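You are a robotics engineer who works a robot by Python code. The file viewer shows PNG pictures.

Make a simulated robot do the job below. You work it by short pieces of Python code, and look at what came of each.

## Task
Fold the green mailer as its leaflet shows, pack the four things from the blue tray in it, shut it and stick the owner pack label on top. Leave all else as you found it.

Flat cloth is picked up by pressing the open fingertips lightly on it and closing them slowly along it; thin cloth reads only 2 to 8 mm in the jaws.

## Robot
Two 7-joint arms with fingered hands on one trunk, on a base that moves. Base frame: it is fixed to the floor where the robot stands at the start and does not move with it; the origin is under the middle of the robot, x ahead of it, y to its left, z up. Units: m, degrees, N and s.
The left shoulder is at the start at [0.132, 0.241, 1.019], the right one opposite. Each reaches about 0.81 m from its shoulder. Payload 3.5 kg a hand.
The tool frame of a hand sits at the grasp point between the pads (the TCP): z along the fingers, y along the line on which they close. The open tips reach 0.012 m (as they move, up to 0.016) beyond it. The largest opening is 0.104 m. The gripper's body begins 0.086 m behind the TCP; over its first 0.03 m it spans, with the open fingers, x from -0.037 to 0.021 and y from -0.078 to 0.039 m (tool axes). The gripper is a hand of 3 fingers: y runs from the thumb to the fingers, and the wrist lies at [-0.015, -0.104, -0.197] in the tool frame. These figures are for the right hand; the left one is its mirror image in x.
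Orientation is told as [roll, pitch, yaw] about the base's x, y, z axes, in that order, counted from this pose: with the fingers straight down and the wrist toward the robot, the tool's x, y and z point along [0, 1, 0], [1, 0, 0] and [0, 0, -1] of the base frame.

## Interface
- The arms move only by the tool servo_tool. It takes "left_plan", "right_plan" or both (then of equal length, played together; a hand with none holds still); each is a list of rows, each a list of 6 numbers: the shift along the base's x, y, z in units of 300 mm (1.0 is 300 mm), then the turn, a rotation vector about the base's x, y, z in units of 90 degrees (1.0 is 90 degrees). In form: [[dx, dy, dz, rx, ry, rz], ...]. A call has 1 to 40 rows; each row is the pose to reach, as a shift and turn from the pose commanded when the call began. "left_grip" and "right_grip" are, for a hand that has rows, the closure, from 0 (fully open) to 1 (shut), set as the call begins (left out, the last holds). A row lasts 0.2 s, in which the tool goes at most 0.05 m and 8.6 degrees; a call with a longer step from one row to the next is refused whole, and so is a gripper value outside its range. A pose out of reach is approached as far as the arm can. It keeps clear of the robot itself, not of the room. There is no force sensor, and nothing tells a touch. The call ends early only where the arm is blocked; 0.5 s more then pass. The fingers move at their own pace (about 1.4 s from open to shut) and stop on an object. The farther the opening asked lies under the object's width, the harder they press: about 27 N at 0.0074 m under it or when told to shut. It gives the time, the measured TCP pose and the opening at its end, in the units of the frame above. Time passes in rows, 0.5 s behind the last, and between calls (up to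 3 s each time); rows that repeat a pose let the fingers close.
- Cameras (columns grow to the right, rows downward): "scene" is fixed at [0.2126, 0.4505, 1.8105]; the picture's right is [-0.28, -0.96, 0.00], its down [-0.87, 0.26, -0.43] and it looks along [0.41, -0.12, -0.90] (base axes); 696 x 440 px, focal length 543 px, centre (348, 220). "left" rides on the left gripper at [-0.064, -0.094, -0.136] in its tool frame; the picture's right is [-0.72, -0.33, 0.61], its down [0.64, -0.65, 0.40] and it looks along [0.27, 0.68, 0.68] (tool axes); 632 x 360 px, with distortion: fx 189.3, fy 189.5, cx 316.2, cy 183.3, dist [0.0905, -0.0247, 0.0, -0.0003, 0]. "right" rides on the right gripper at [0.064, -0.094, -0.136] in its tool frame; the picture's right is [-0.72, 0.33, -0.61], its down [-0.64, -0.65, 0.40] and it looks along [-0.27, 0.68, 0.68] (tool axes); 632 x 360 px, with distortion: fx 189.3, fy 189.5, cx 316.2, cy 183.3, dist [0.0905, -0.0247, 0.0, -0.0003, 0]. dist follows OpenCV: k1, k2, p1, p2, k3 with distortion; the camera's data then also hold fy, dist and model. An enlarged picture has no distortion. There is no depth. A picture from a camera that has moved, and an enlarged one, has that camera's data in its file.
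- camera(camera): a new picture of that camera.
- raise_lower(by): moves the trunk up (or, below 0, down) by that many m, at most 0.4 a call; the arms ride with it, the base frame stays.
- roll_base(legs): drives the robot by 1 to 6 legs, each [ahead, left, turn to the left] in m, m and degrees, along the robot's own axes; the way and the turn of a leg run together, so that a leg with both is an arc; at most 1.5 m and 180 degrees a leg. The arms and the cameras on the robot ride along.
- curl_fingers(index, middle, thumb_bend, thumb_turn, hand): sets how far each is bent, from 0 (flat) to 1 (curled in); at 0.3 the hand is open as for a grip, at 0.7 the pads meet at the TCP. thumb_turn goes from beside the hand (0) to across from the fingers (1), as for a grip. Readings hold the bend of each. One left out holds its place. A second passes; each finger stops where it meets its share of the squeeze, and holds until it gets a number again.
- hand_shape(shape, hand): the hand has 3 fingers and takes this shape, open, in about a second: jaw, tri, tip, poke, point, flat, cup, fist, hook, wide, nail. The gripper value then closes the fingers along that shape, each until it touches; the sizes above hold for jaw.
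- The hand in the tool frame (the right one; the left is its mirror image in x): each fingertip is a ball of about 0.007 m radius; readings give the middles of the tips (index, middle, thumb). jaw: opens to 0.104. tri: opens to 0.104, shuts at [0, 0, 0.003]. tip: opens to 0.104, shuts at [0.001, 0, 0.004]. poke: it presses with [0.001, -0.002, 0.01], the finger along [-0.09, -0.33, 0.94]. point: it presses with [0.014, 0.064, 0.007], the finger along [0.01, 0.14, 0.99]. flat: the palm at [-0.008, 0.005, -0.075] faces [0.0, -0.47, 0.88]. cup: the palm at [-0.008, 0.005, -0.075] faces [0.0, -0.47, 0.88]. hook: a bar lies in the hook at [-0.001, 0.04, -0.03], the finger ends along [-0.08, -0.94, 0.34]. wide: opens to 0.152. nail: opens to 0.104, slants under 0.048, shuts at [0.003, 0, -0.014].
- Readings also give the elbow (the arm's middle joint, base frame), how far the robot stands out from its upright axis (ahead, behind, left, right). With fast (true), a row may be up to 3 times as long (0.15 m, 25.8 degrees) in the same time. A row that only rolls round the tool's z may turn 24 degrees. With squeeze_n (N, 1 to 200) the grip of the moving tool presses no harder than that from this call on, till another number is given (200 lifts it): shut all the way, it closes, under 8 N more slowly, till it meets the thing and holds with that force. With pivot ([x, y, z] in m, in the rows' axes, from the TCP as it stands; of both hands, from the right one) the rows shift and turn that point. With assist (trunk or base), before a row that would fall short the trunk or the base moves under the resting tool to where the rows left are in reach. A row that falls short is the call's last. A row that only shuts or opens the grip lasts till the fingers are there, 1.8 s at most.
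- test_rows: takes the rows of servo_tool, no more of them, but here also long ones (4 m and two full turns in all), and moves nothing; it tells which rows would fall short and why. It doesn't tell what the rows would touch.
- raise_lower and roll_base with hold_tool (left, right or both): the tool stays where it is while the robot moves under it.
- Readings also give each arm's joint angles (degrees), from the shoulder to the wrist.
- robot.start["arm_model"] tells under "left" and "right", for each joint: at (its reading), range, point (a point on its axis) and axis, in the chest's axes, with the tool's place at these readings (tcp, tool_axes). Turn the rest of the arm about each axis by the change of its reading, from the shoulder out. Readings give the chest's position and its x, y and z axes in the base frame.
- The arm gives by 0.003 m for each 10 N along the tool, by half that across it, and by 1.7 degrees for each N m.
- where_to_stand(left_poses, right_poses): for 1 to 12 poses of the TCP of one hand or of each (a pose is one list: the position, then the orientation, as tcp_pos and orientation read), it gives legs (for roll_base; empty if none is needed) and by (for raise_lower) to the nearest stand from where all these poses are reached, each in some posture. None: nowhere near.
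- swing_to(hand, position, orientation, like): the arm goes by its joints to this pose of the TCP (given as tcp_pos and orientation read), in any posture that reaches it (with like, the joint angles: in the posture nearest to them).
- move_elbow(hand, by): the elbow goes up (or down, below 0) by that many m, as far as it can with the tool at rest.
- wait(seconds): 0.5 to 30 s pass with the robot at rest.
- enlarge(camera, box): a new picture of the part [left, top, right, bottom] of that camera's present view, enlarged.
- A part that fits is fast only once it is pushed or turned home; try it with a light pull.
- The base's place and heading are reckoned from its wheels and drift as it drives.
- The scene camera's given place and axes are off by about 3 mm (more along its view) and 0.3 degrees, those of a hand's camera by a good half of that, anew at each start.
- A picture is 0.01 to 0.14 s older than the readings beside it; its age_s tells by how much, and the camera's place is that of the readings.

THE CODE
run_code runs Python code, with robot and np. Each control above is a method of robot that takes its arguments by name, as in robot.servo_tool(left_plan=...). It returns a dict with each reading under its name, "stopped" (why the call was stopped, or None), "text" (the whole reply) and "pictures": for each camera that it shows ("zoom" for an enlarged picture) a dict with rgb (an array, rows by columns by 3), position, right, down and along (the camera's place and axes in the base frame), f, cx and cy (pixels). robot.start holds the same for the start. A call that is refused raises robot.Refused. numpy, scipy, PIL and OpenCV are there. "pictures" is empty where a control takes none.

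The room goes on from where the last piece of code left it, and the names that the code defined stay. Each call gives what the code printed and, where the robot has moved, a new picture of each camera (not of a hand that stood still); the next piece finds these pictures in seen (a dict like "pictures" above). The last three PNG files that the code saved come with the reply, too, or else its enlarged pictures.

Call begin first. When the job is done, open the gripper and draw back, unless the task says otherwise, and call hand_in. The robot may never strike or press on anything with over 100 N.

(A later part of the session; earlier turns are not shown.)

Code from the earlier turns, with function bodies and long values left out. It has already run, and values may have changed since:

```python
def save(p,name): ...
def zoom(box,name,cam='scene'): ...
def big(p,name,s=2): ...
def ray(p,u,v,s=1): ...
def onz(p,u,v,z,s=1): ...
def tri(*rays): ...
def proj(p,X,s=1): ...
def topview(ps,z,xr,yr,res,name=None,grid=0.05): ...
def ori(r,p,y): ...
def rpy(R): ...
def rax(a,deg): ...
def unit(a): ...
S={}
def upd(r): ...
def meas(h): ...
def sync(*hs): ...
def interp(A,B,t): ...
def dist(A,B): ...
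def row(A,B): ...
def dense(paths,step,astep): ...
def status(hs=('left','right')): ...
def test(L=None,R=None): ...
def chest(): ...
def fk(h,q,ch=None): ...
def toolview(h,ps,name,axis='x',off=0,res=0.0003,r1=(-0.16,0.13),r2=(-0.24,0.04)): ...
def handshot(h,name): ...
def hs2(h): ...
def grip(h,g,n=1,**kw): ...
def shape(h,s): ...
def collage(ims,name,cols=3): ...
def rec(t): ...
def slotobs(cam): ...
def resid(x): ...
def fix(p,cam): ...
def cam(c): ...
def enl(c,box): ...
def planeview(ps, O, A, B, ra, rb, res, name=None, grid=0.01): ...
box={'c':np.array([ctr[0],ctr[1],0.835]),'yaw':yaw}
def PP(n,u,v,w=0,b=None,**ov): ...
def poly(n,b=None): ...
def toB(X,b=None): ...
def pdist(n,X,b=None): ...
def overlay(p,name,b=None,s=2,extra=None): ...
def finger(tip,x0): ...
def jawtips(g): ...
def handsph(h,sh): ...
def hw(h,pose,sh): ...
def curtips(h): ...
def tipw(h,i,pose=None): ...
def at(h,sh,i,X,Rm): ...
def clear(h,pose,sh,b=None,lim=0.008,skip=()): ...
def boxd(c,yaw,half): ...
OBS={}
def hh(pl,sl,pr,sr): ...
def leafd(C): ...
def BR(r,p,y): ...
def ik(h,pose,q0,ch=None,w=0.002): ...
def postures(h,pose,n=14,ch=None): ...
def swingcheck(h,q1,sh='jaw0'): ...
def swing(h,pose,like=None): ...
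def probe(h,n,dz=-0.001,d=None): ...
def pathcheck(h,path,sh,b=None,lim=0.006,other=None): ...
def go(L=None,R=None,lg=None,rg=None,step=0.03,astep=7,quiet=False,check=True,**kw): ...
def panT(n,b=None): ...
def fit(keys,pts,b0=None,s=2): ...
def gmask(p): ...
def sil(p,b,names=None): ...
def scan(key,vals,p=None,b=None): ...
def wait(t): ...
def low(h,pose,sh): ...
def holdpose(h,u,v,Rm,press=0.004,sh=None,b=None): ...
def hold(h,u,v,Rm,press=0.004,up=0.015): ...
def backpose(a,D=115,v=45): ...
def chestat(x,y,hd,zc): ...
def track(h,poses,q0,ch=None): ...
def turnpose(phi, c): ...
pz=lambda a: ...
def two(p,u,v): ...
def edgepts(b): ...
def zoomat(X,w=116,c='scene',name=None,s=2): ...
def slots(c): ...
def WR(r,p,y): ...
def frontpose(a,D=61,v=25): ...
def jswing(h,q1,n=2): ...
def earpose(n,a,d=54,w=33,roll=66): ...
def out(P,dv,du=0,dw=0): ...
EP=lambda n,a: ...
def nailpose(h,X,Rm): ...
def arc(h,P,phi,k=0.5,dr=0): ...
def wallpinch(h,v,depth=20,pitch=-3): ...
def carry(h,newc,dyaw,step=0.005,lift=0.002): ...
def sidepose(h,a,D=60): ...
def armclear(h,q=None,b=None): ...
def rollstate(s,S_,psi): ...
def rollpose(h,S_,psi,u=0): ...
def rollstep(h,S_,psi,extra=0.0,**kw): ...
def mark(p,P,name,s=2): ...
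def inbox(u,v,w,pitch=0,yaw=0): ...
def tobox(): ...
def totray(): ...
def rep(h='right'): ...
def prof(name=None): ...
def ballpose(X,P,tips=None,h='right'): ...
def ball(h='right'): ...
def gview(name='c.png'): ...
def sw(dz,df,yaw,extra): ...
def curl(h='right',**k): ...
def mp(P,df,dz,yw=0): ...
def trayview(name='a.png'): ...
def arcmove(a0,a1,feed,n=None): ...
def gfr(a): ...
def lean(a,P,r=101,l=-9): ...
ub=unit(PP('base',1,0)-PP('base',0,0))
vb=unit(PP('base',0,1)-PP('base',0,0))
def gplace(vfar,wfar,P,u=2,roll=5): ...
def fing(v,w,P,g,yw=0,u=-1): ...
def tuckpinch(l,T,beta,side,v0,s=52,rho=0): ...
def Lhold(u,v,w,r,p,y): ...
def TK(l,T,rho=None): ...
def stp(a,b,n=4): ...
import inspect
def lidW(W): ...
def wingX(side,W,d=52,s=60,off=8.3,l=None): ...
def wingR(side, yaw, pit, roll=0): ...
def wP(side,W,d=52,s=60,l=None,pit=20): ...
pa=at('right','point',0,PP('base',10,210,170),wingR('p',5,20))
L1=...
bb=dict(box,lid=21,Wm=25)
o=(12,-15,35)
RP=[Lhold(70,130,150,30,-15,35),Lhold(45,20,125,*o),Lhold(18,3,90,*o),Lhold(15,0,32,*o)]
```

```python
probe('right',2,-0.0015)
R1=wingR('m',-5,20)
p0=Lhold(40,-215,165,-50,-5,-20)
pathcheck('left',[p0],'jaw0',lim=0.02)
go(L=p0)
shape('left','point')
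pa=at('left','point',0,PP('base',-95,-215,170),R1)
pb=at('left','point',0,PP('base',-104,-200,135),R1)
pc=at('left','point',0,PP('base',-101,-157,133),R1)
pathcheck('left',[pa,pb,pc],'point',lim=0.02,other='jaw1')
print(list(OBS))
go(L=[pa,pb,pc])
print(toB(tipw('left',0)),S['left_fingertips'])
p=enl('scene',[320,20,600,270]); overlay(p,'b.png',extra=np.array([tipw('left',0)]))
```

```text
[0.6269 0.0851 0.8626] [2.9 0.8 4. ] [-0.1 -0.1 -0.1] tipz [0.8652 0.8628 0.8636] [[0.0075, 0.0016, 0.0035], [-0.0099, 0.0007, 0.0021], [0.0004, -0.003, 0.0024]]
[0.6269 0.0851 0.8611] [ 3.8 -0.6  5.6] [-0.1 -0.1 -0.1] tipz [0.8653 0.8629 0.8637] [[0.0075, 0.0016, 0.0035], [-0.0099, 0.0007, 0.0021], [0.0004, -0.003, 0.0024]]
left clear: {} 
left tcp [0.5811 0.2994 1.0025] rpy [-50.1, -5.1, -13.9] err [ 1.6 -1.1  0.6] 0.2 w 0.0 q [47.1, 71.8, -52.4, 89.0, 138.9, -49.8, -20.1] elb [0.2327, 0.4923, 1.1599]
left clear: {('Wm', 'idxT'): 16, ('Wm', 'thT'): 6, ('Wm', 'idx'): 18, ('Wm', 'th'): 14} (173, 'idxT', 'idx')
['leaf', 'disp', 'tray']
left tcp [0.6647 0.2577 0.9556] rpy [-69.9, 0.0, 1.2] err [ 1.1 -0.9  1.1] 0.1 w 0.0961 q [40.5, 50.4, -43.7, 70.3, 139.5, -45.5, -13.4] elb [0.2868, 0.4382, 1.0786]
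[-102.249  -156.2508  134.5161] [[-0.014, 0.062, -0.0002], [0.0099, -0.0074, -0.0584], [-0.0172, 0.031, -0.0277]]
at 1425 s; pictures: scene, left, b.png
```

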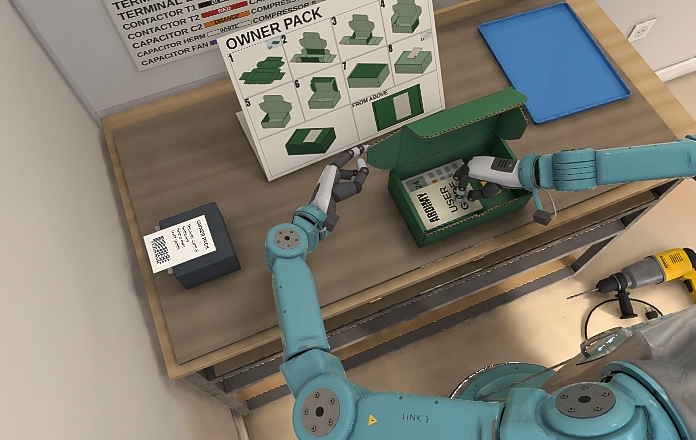

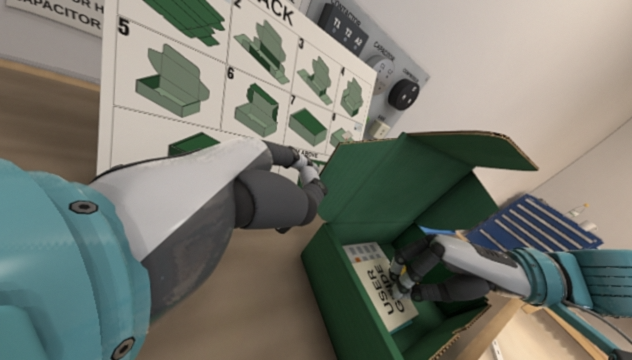

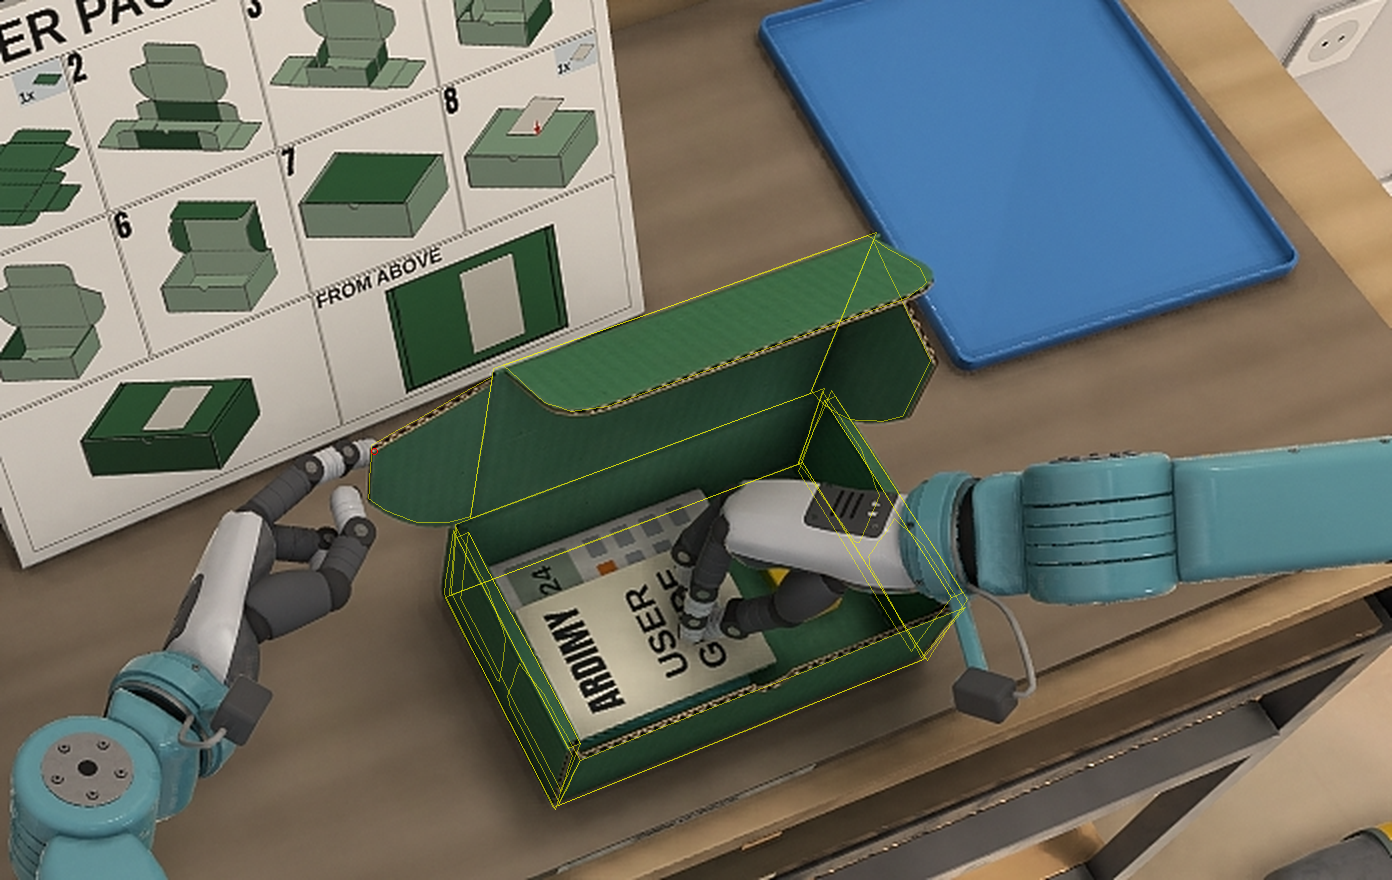

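```python
go(L=[wP('m',W,d=50,l=lidW(W)+1.5) for W in [0,10,20,35,50,62,75,88]],step=0.008)
print(toB(tipw('left',0)),S['left_fingertips'])
bb=dict(box,lid=8,Wm=85)
p=enl('scene',[320,20,600,270]); overlay(p,'b.png',bb,extra=np.array([tipw('left',0)]))
overlay(cam('left'),'c.png',bb)
```

```text
left tcp [0.5981 0.1957 0.9553] rpy [-70.4, 0.1, 16.2] err [2.  0.7 0. ] 0.4 w 0.0961 q [21.8, 63.3, -45.8, 108.9, 135.6, -2.8, -2.9] elb [0.2099, 0.4709, 1.0945]
[ -29.1979 -117.2085  133.4368] [[-0.0136, 0.0612, 0.0008], [0.0099, -0.0074, -0.0584], [-0.0172, 0.031, -0.0277]]
at 1429 s; pictures: scene, left, b.png, c.png
```

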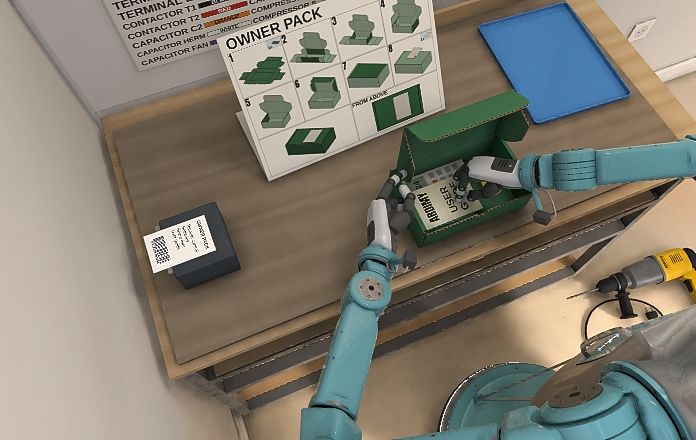

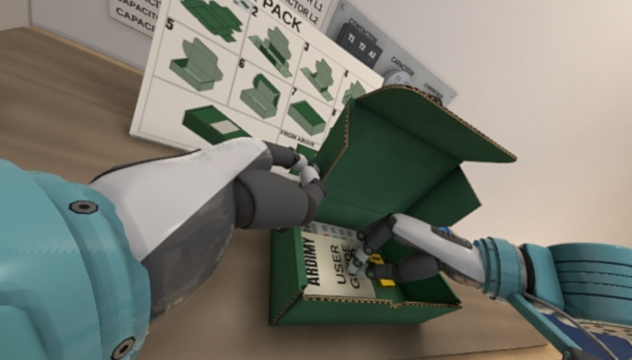

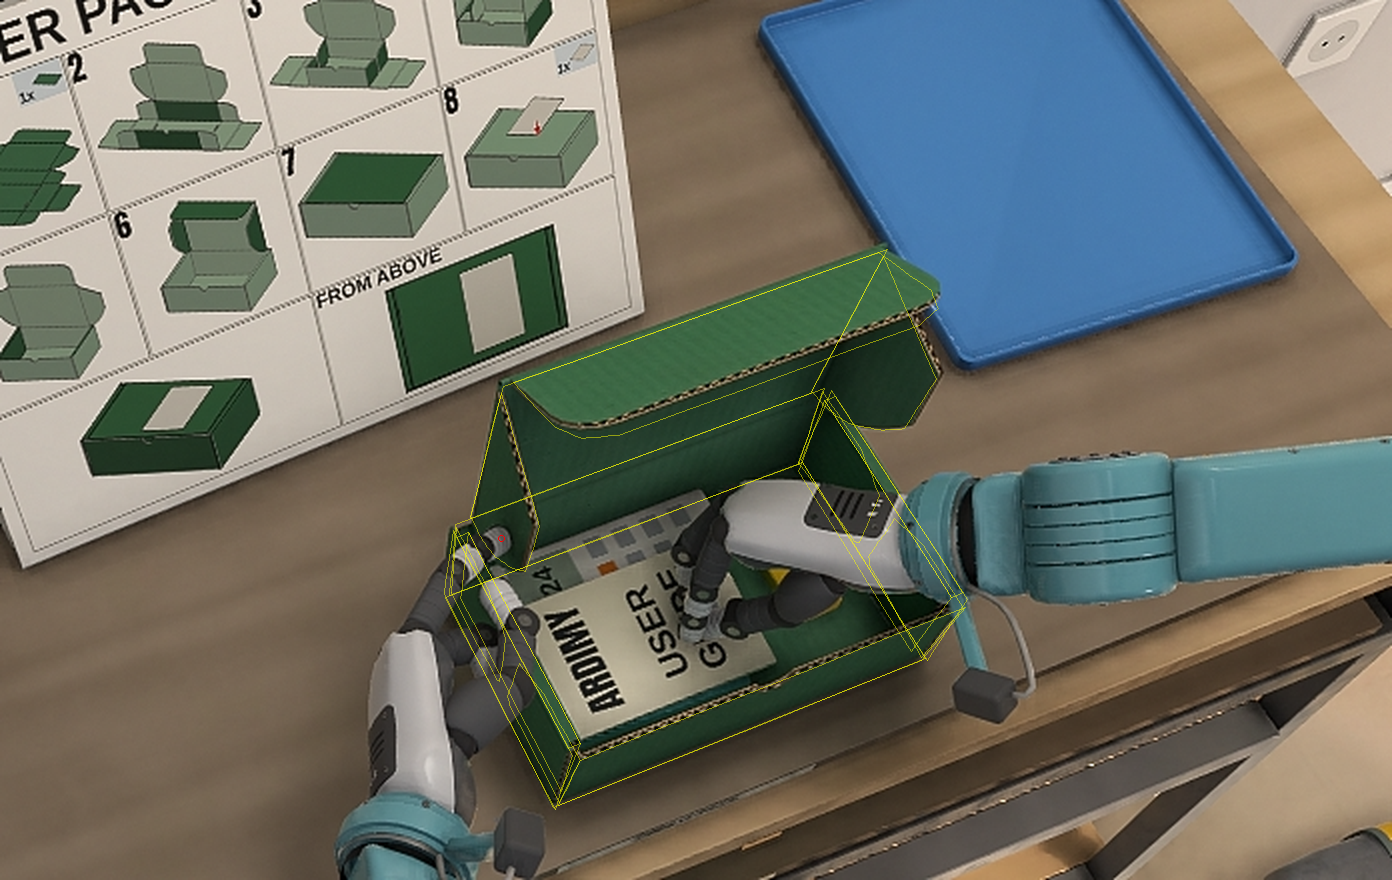

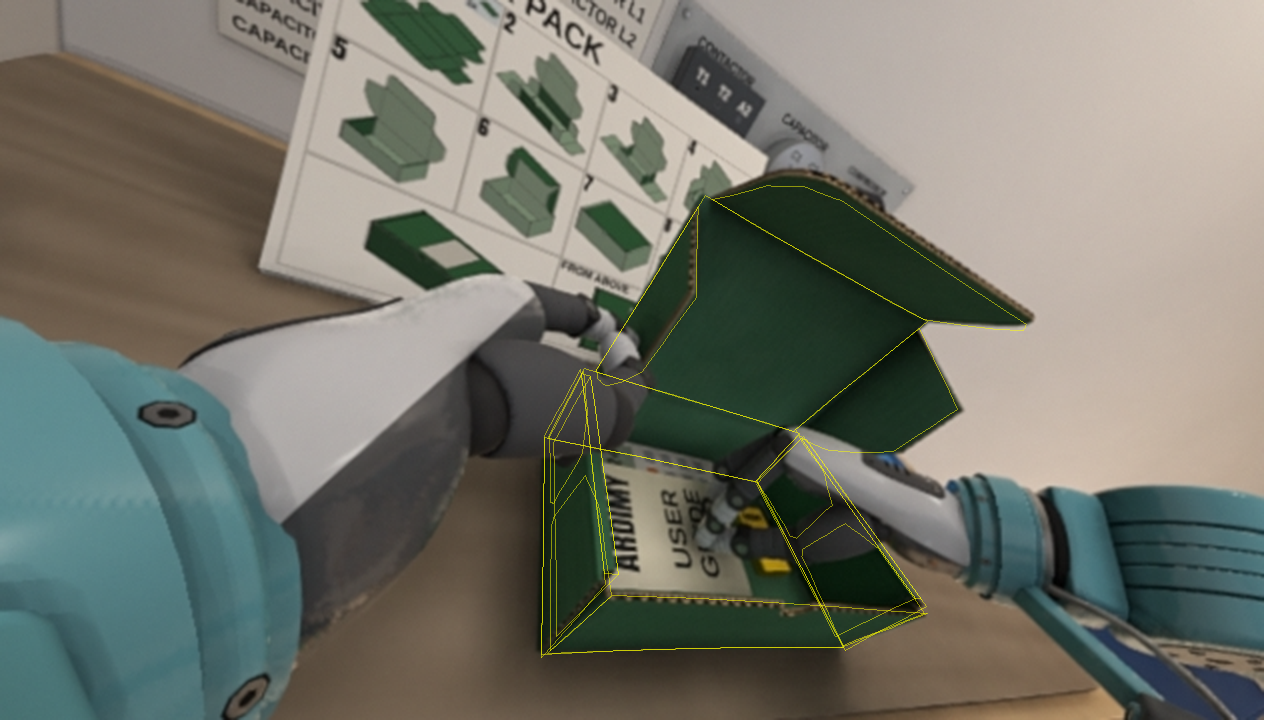

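```python
go(L=[wP('m',100,d=50,l=1.5),wP('m',111,d=50,l=-0.5),wP('m',120,d=50,l=-2.5)],step=0.008)
print(toB(tipw('left',0)),S['left_fingertips'])
overlay(enl('scene',[320,20,600,270]),'a.png',dict(box,lid=3,Wm=120))
go(L=[wP('m',100,d=48,l=1),wP('m',80,d=48,l=2),wP('m',55,d=50,l=2)],step=0.01)
wait(3)
bb=dict(box,lid=4,Wm=87)
p=enl('scene',[320,20,600,270]); overlay(p,'b.png',bb,extra=np.array([tipw('left',0)]))
overlay(cam('left'),'c.png',bb)
```

```text
left tcp [0.6096 0.1638 0.9601] rpy [-70.1, 0.0, 21.6] err [0.8 1.  0.5] 0.4 w 0.0961 q [38.7, 63.2, -67.5, 113.8, 143.1, 14.8, -5.7] elb [0.2417, 0.4738, 1.1092]
[-37.3138 -90.759  139.6903] [[-0.0147, 0.0623, -0.0002], [0.0099, -0.0074, -0.0584], [-0.0172, 0.031, -0.0277]]
left tcp [0.6104 0.2285 0.9567] rpy [-70.0, -0.1, 10.3] err [3.4 0.6 0.8] 0.1 w 0.0001 q [19.3, 59.4, -34.2, 98.6, 133.2, -21.6, -3.6] elb [0.2107, 0.4658, 1.0806]
at 1436 s; pictures: scene, left, a.png, b.png, c.png
```

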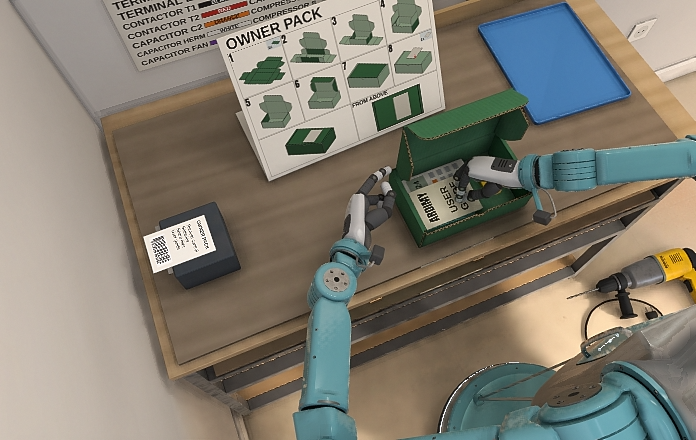

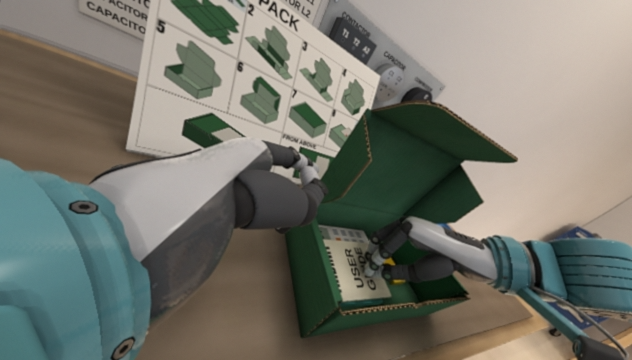

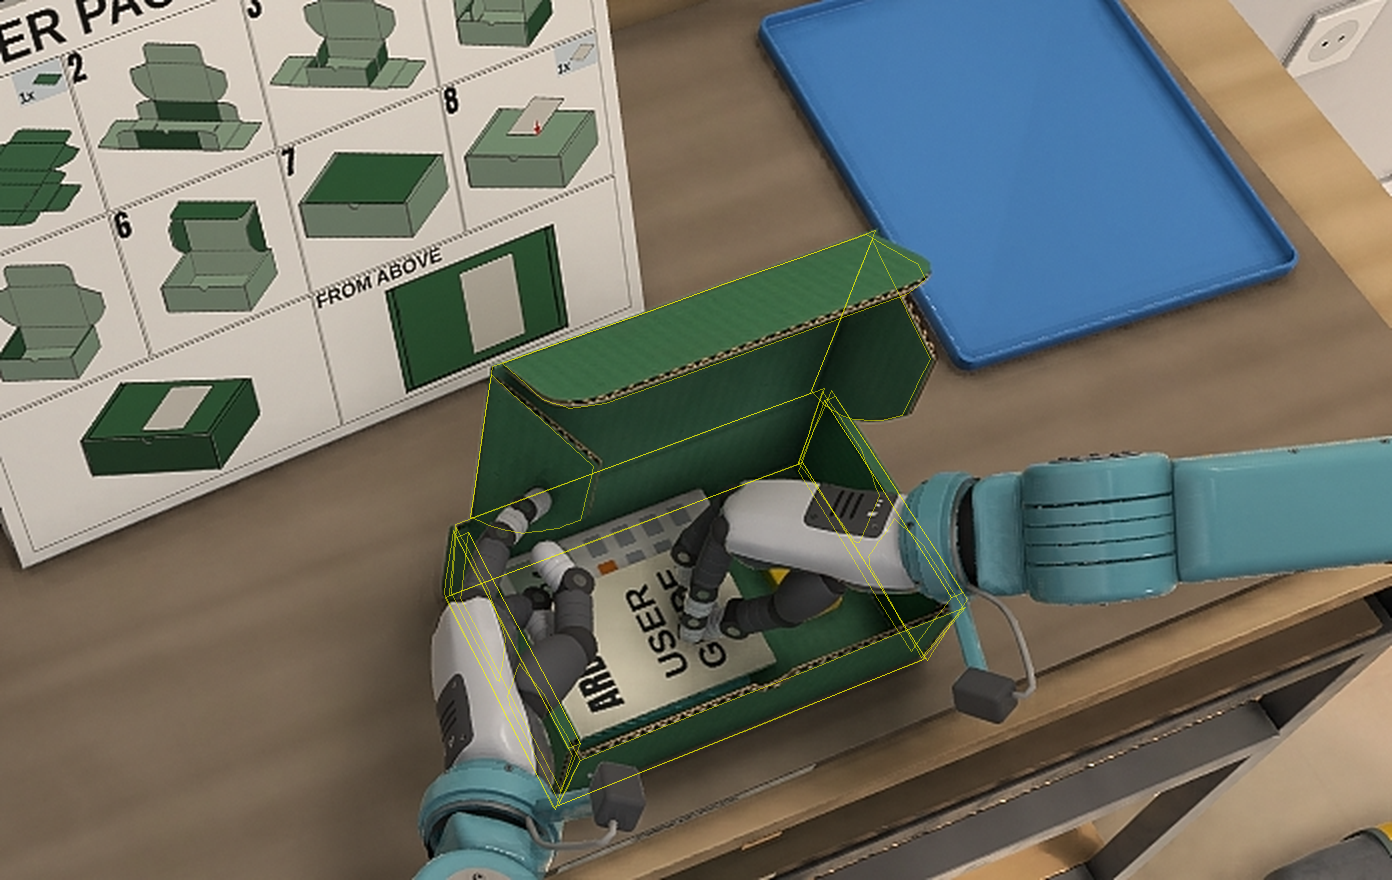

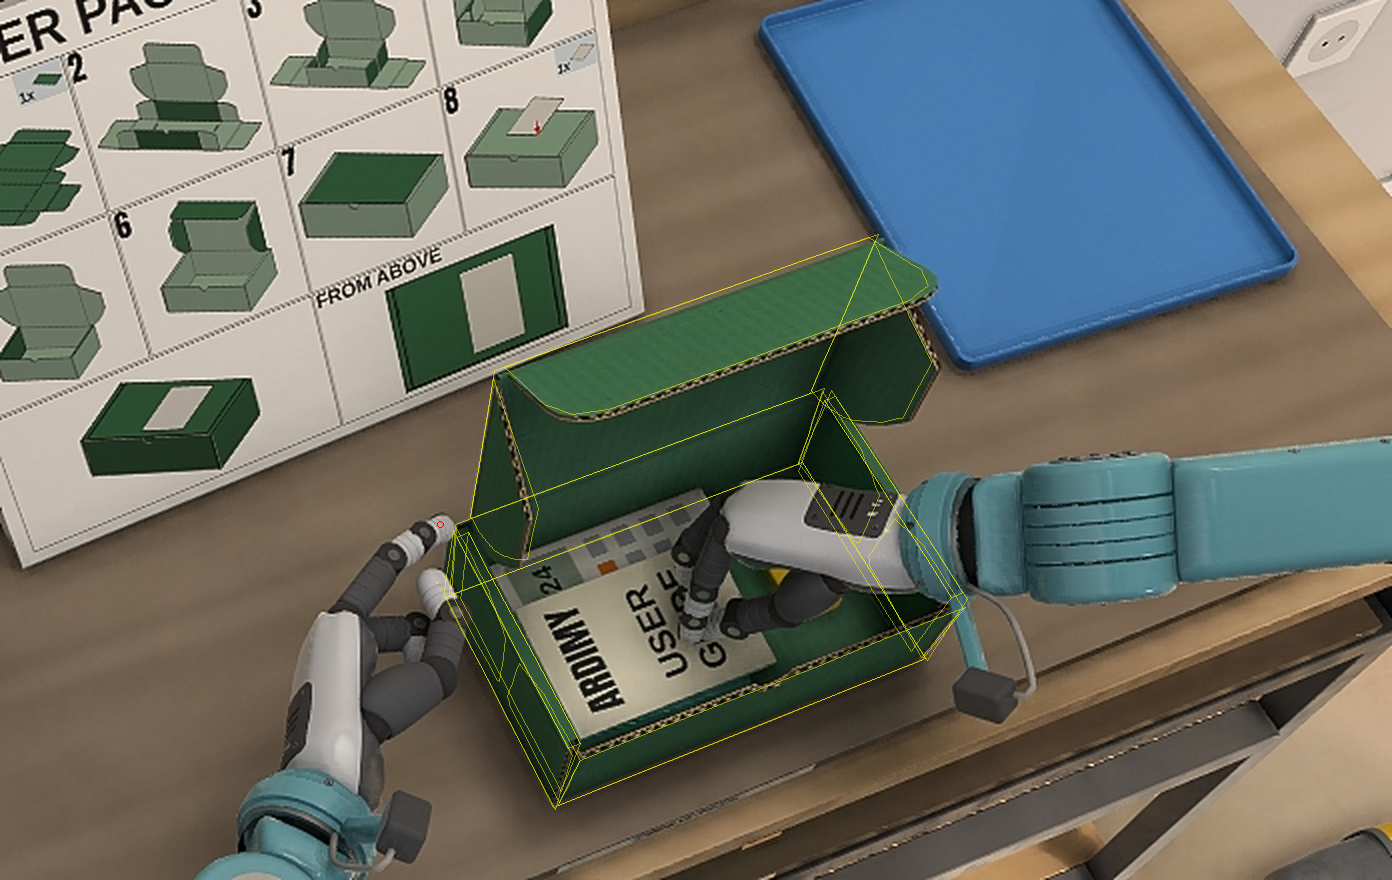

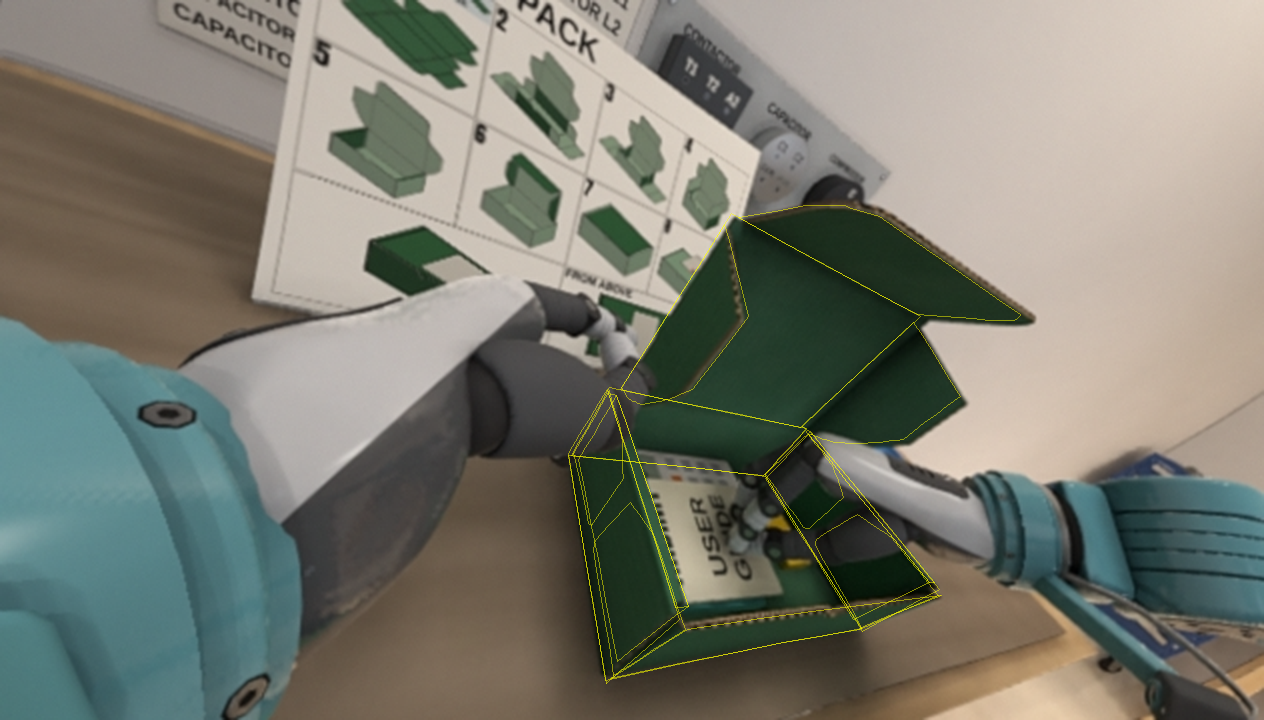

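```python
box['lid']=5.3; box['Wm']=85
pa=at('left','point',0,PP('base',-20,-215,190),wingR('m',0,25))
RP=[Lhold(15,0,60,*o),Lhold(20,3,95,*o),Lhold(60,10,125,*o),Lhold(95,10,150,12,-15,45)]
pathcheck('left',[pa],'point',lim=0.015); pathcheck('right',RP,'jaw1',lim=0.015)
go(L=pa,R=RP)
pr=cam('right'); overlay(pr,'c.png')
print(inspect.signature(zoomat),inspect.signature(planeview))
z=zoomat(PP('base',-10,-80,20),90,'right','a.png'); overlay(z,'a.png')
```

```text
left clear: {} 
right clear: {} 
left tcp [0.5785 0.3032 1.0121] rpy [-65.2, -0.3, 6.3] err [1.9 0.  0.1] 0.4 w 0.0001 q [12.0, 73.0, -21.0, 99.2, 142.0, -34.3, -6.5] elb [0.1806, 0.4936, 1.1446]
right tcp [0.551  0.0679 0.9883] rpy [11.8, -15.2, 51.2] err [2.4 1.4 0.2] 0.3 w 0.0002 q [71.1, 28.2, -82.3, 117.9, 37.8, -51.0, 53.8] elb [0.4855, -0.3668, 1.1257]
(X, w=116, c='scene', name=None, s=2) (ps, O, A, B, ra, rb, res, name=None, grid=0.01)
at 1439 s; pictures: scene, right, left, c.png, a.png
```

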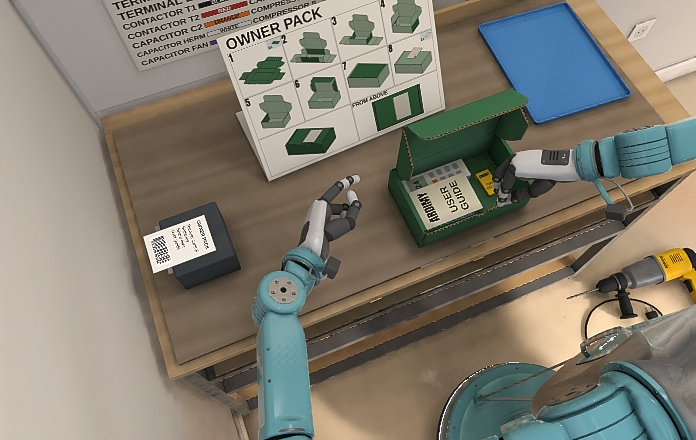

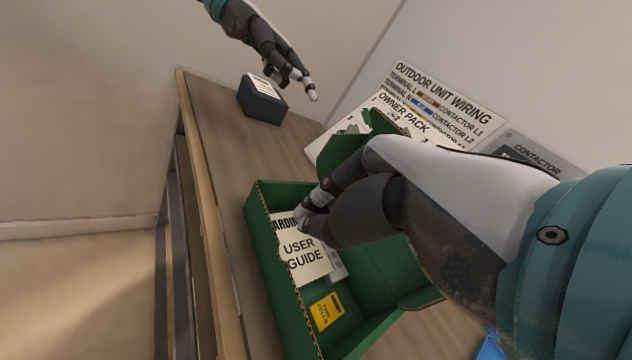

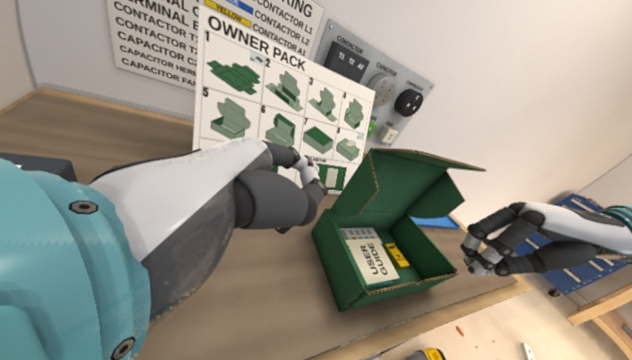

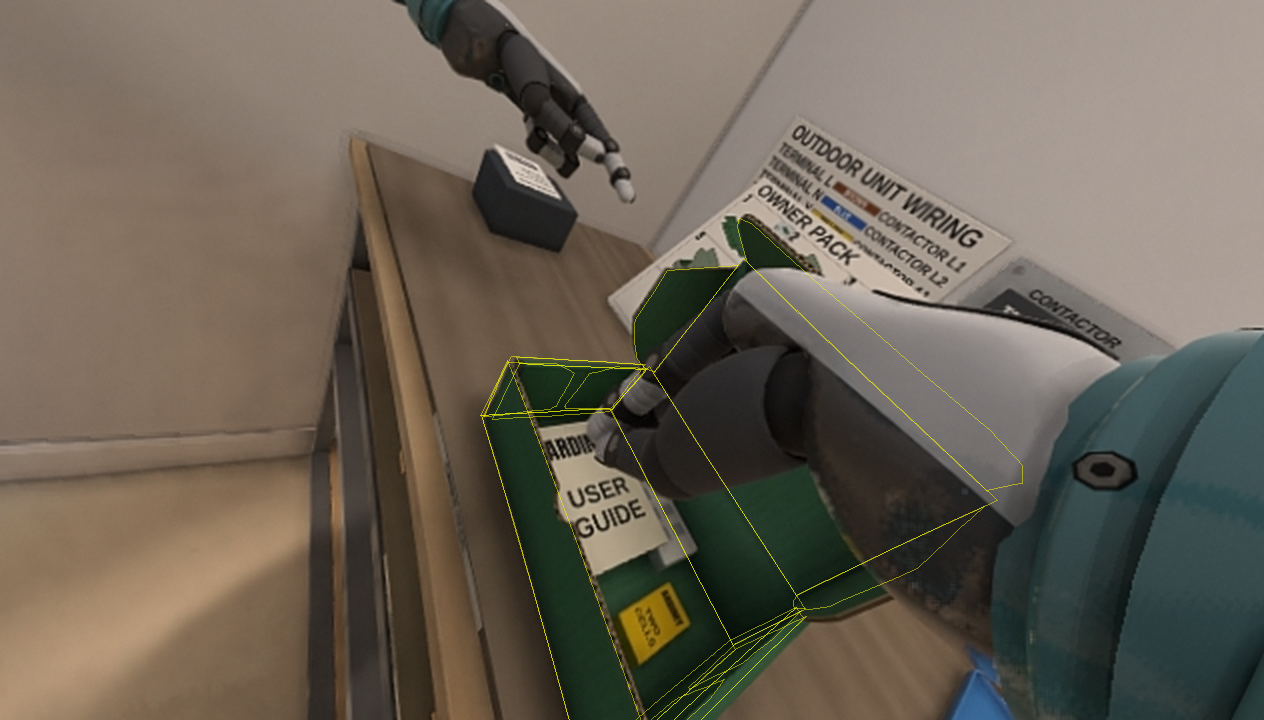

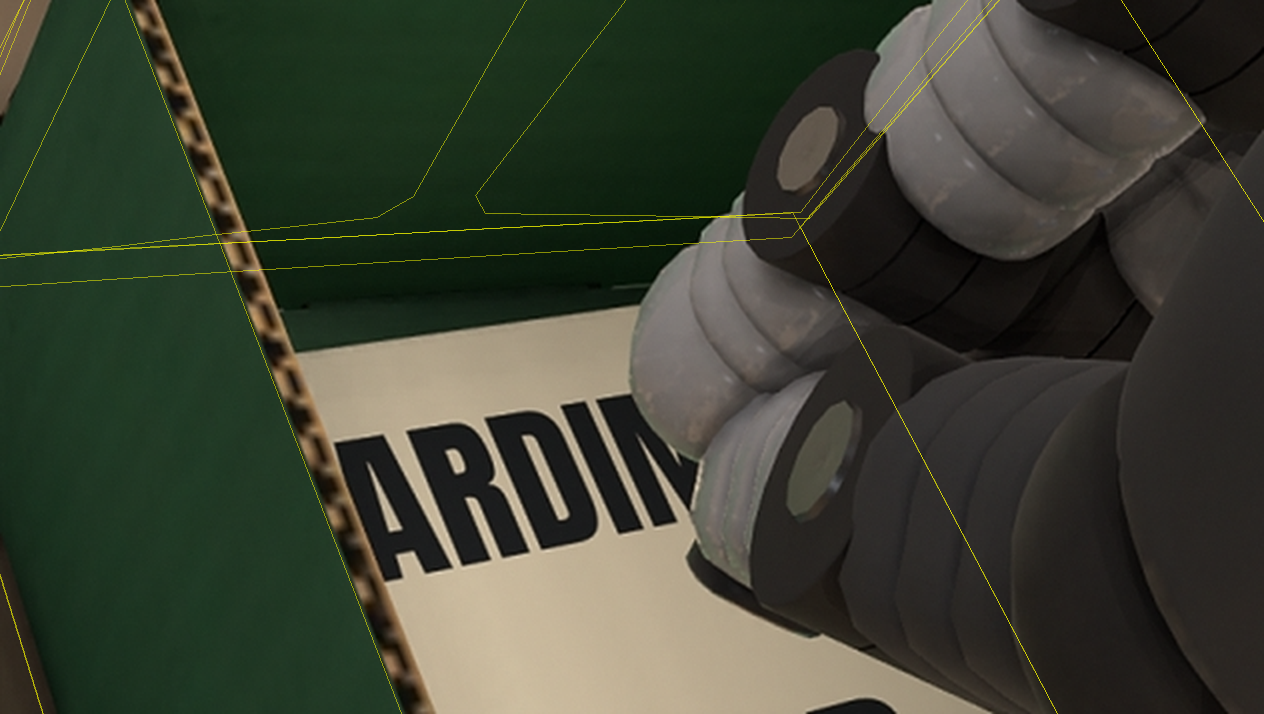

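```python
z=enl('scene',[385,140,545,250])
planeview([z],PP('base',0,0,19),vb,ub,(-0.13,0.13),(-0.09,0.09),0.00022,'a.png')
overlay(z,'b.png')
```

```text
at 1439 s; pictures: a.png, b.png
```

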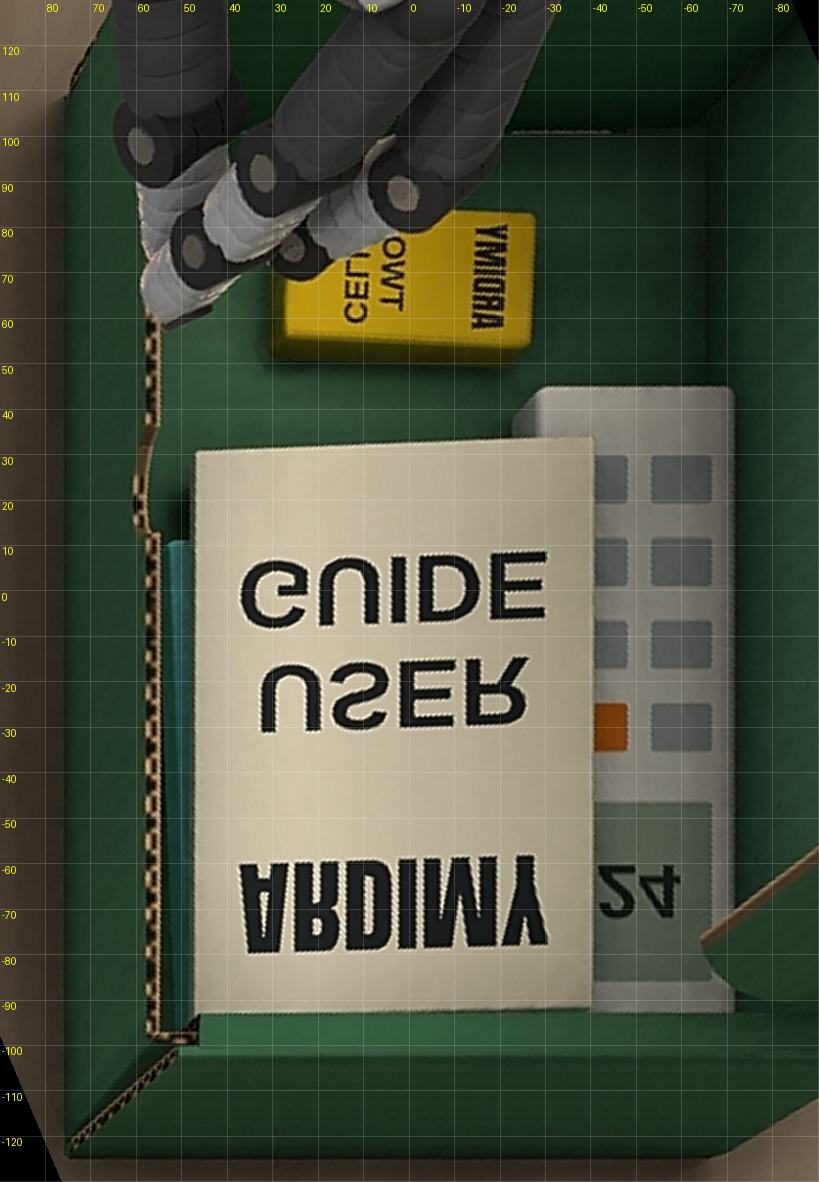

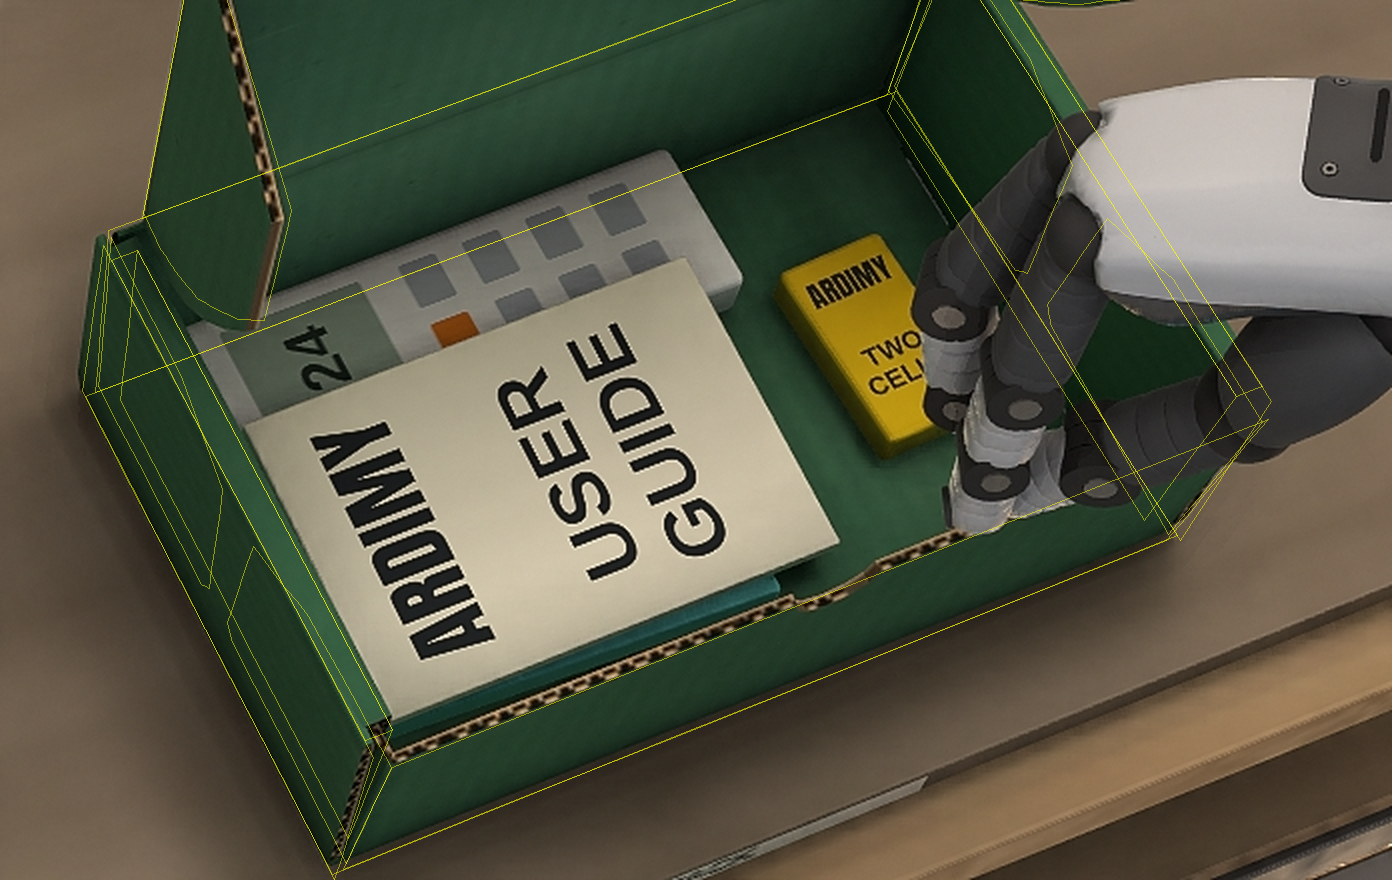

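```python
Rr=wingR('p',5,25)
RP=[Lhold(100,110,160,35,-10,30),(PP('base',40,165,150),Rr)]
pathcheck('right',RP,'jaw1',lim=0.015)
go(R=RP)
z=zoomat(PP('base',-35,-95,20),70,'right'); overlay(z,'a.png')
planeview([z],PP('base',0,0,17),ub,vb,(-0.08,0.06),(-0.125,-0.03),0.00015,'b.png')
def touch(h,pan,u,v,Rm,b,tips=None,off=8.3):
    T=np.array(tips if tips is not None else S[h+'_fingertips'])@Rm.T
    n=panT(pan,b)[0][:,2]; i=int(np.argmax(T@n))
    return (PP(pan,u,v,-off,b)-T[i],Rm)
shape('left','jaw'); grip('left',1,squeeze_n=20)
print(S['left_fingertips'],S['right_fingertips'])
def Bp(lp,T,st,p,v=-5,r=-10,y=-25):
    b=dict(box,lid=lp+3.7,tuck=T); return touch('left','tuck',-285.5-st,v,WR(r,p,y),b),b
def Ap(lp,s,v=30,r=20,p=10,y=75,off=8.3):
    b=dict(box,lid=lp+3.7); return touch('right','lid',-145.5-s,v,WR(r,p,y),b,off=off)
seq=[(1.6,62,38,0),(10,67,39,-3),(20,72,40,-8),(35,78,41,-18),(50,80,42,-28),(55,90,42,-35),(58,98,42,-38),(63,98,42,-40),(68,97,42,-40)]
ps=[]
for q in seq:
    P,b=Bp(*q); ps.append(P); print(q,toB(P[0]).round(),clear('left',P,'jaw1',b,0.008))
    if q[0]>=50:
        A=Ap(q[0],28); print('    A',toB(A[0]).round(),clear('right',A,'jaw1',b,0.012),hh(P,'jaw1',A,'jaw1'))
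for t in track('left',ps,S['left_joint angles']): print(t)
for t in track('right',[Ap(l,28) for l in (50,60,70,90)],S['right_joint angles']): print(t)
```

```text
right clear: {} 
right tcp [ 0.6223 -0.0802  0.985 ] rpy [65.0, 0.0, 1.4] err [2.3 0.2 0.7] 0.2 w 0.0002 q [34.6, 53.7, -52.7, 116.8, 38.8, -20.1, 90.6] elb [0.3522, -0.4912, 1.0766]
[[-0.0059, 0.0528, 0.0052], [0.0113, 0.0031, 0.0038], [-0.001, -0.0056, 0.0017]] [[0.0075, 0.0016, 0.0035], [-0.0099, 0.0008, 0.0026], [0.0004, -0.003, 0.0024]]
(1.6, 62, 38, 0) [-48.  -4. 239.] {('tuck', 'idxT'): 1, ('tuck', 'th'): 3, ('tuck', 'midT'): 2, ('tuck', 'thT'): -2}
(10, 67, 39, -3) [ -9.   3. 234.] {('tuck', 'idxT'): 1, ('tuck', 'midT'): 0, ('tuck', 'th'): 5, ('tuck', 'mid'): 7, ('tuck', 'thT'): -1}
(20, 72, 40, -8) [ 19.   3. 217.] {('tuck', 'idxT'): 3, ('tuck', 'thT'): 1, ('tuck', 'midT'): 1, ('tuck', 'mid'): 7}
(35, 78, 41, -18) [ 53.   2. 184.] {('tuck', 'idxT'): 5, ('tuck', 'thT'): 4, ('tuck', 'midT'): 1, ('tuck', 'mid'): 6}
(50, 80, 42, -28) [109. -32. 122.] {}
    A [-68.  34.  99.] {('B', 'midT'): 10, ('lid', 'idxT'): 0, ('lid', 'idx'): 6, ('lid', 'midT'): 6, ('lid', 'th'): 9, ('lid', 'mid'): 12, ('lid', 'thT'): 2} (162, 'mid', 'idx')
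(55, 90, 42, -35) [107. -30.  97.] {}
    A [-66.  34.  97.] {('B', 'midT'): 9, ('lid', 'idxT'): 0, ('lid', 'idx'): 6, ('lid', 'midT'): 5, ('lid', 'th'): 9, ('lid', 'mid'): 10, ('lid', 'thT'): 2} (156, 'mid', 'idxT')
(58, 98, 42, -38) [104. -30.  83.] {}
    A [-65.  34.  96.] {('B', 'midT'): 8, ('lid', 'idxT'): 0, ('lid', 'idx'): 6, ('lid', 'midT'): 4, ('lid', 'th'): 9, ('lid', 'mid'): 10, ('lid', 'thT'): 2} (152, 'mid', 'idxT')
(63, 98, 42, -40) [106. -29.  69.] {}
    A [-63.  34.  94.] {('B', 'midT'): 6, ('B', 'mid'): 10, ('lid', 'idxT'): -1, ('lid', 'idx'): 5, ('lid', 'midT'): 2, ('lid', 'th'): 9, ('lid', 'mid'): 8, ('lid', 'thT'): 1} (152, 'mid', 'idxT')
(68, 97, 42, -40) [108. -29.  57.] {}
    A [-61.  34.  93.] {('B', 'midT'): 5, ('B', 'mid'): 9, ('lid', 'idxT'): -1, ('lid', 'idx'): 5, ('lid', 'midT'): 1, ('lid', 'th'): 9, ('lid', 'mid'): 6, ('lid', 'thT'): 1} (154, 'mid', 'idxT')
(array([ 82.,  32., -65.,  95.,  66., -72.,  37.]), 0.0, 43)
(array([ 83.,  38., -71., 108.,  63., -68.,  48.]), 0.0, 36)
(array([ 79.,  43., -73., 119.,  53., -64.,  55.]), 0.0, 25)
(array([ 64.,  48., -70., 131.,  30., -60.,  63.]), 0.0, 13)
(array([ 34.,  59., -64., 139.,  -4., -46.,  71.]), 0.0, 5)
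(array([ 18.,  56., -56., 133., -22., -36.,  75.]), 0.0, 11)
(array([ 11.,  52., -50., 129., -29., -30.,  76.]), 0.0, 15)
(array([  4.,  48., -45., 126., -35., -24.,  76.]), 0.0, 18)
(array([  1.,  46., -42., 124., -36., -21.,  75.]), 0.0, 20)
(array([ 85., -13., -93.,  11., 122., -73., -50.]), 34.9, 9)
(array([ 85., -13., -92.,  11., 120., -73., -50.]), 32.3, 9)
(array([ 84., -13., -90.,  11., 118., -73., -50.]), 30.4, 9)
(array([ 83., -14., -88.,  11., 116., -74., -49.]), 17.5, 9)
at 1449 s; pictures: scene, right, left, a.png, b.png
```

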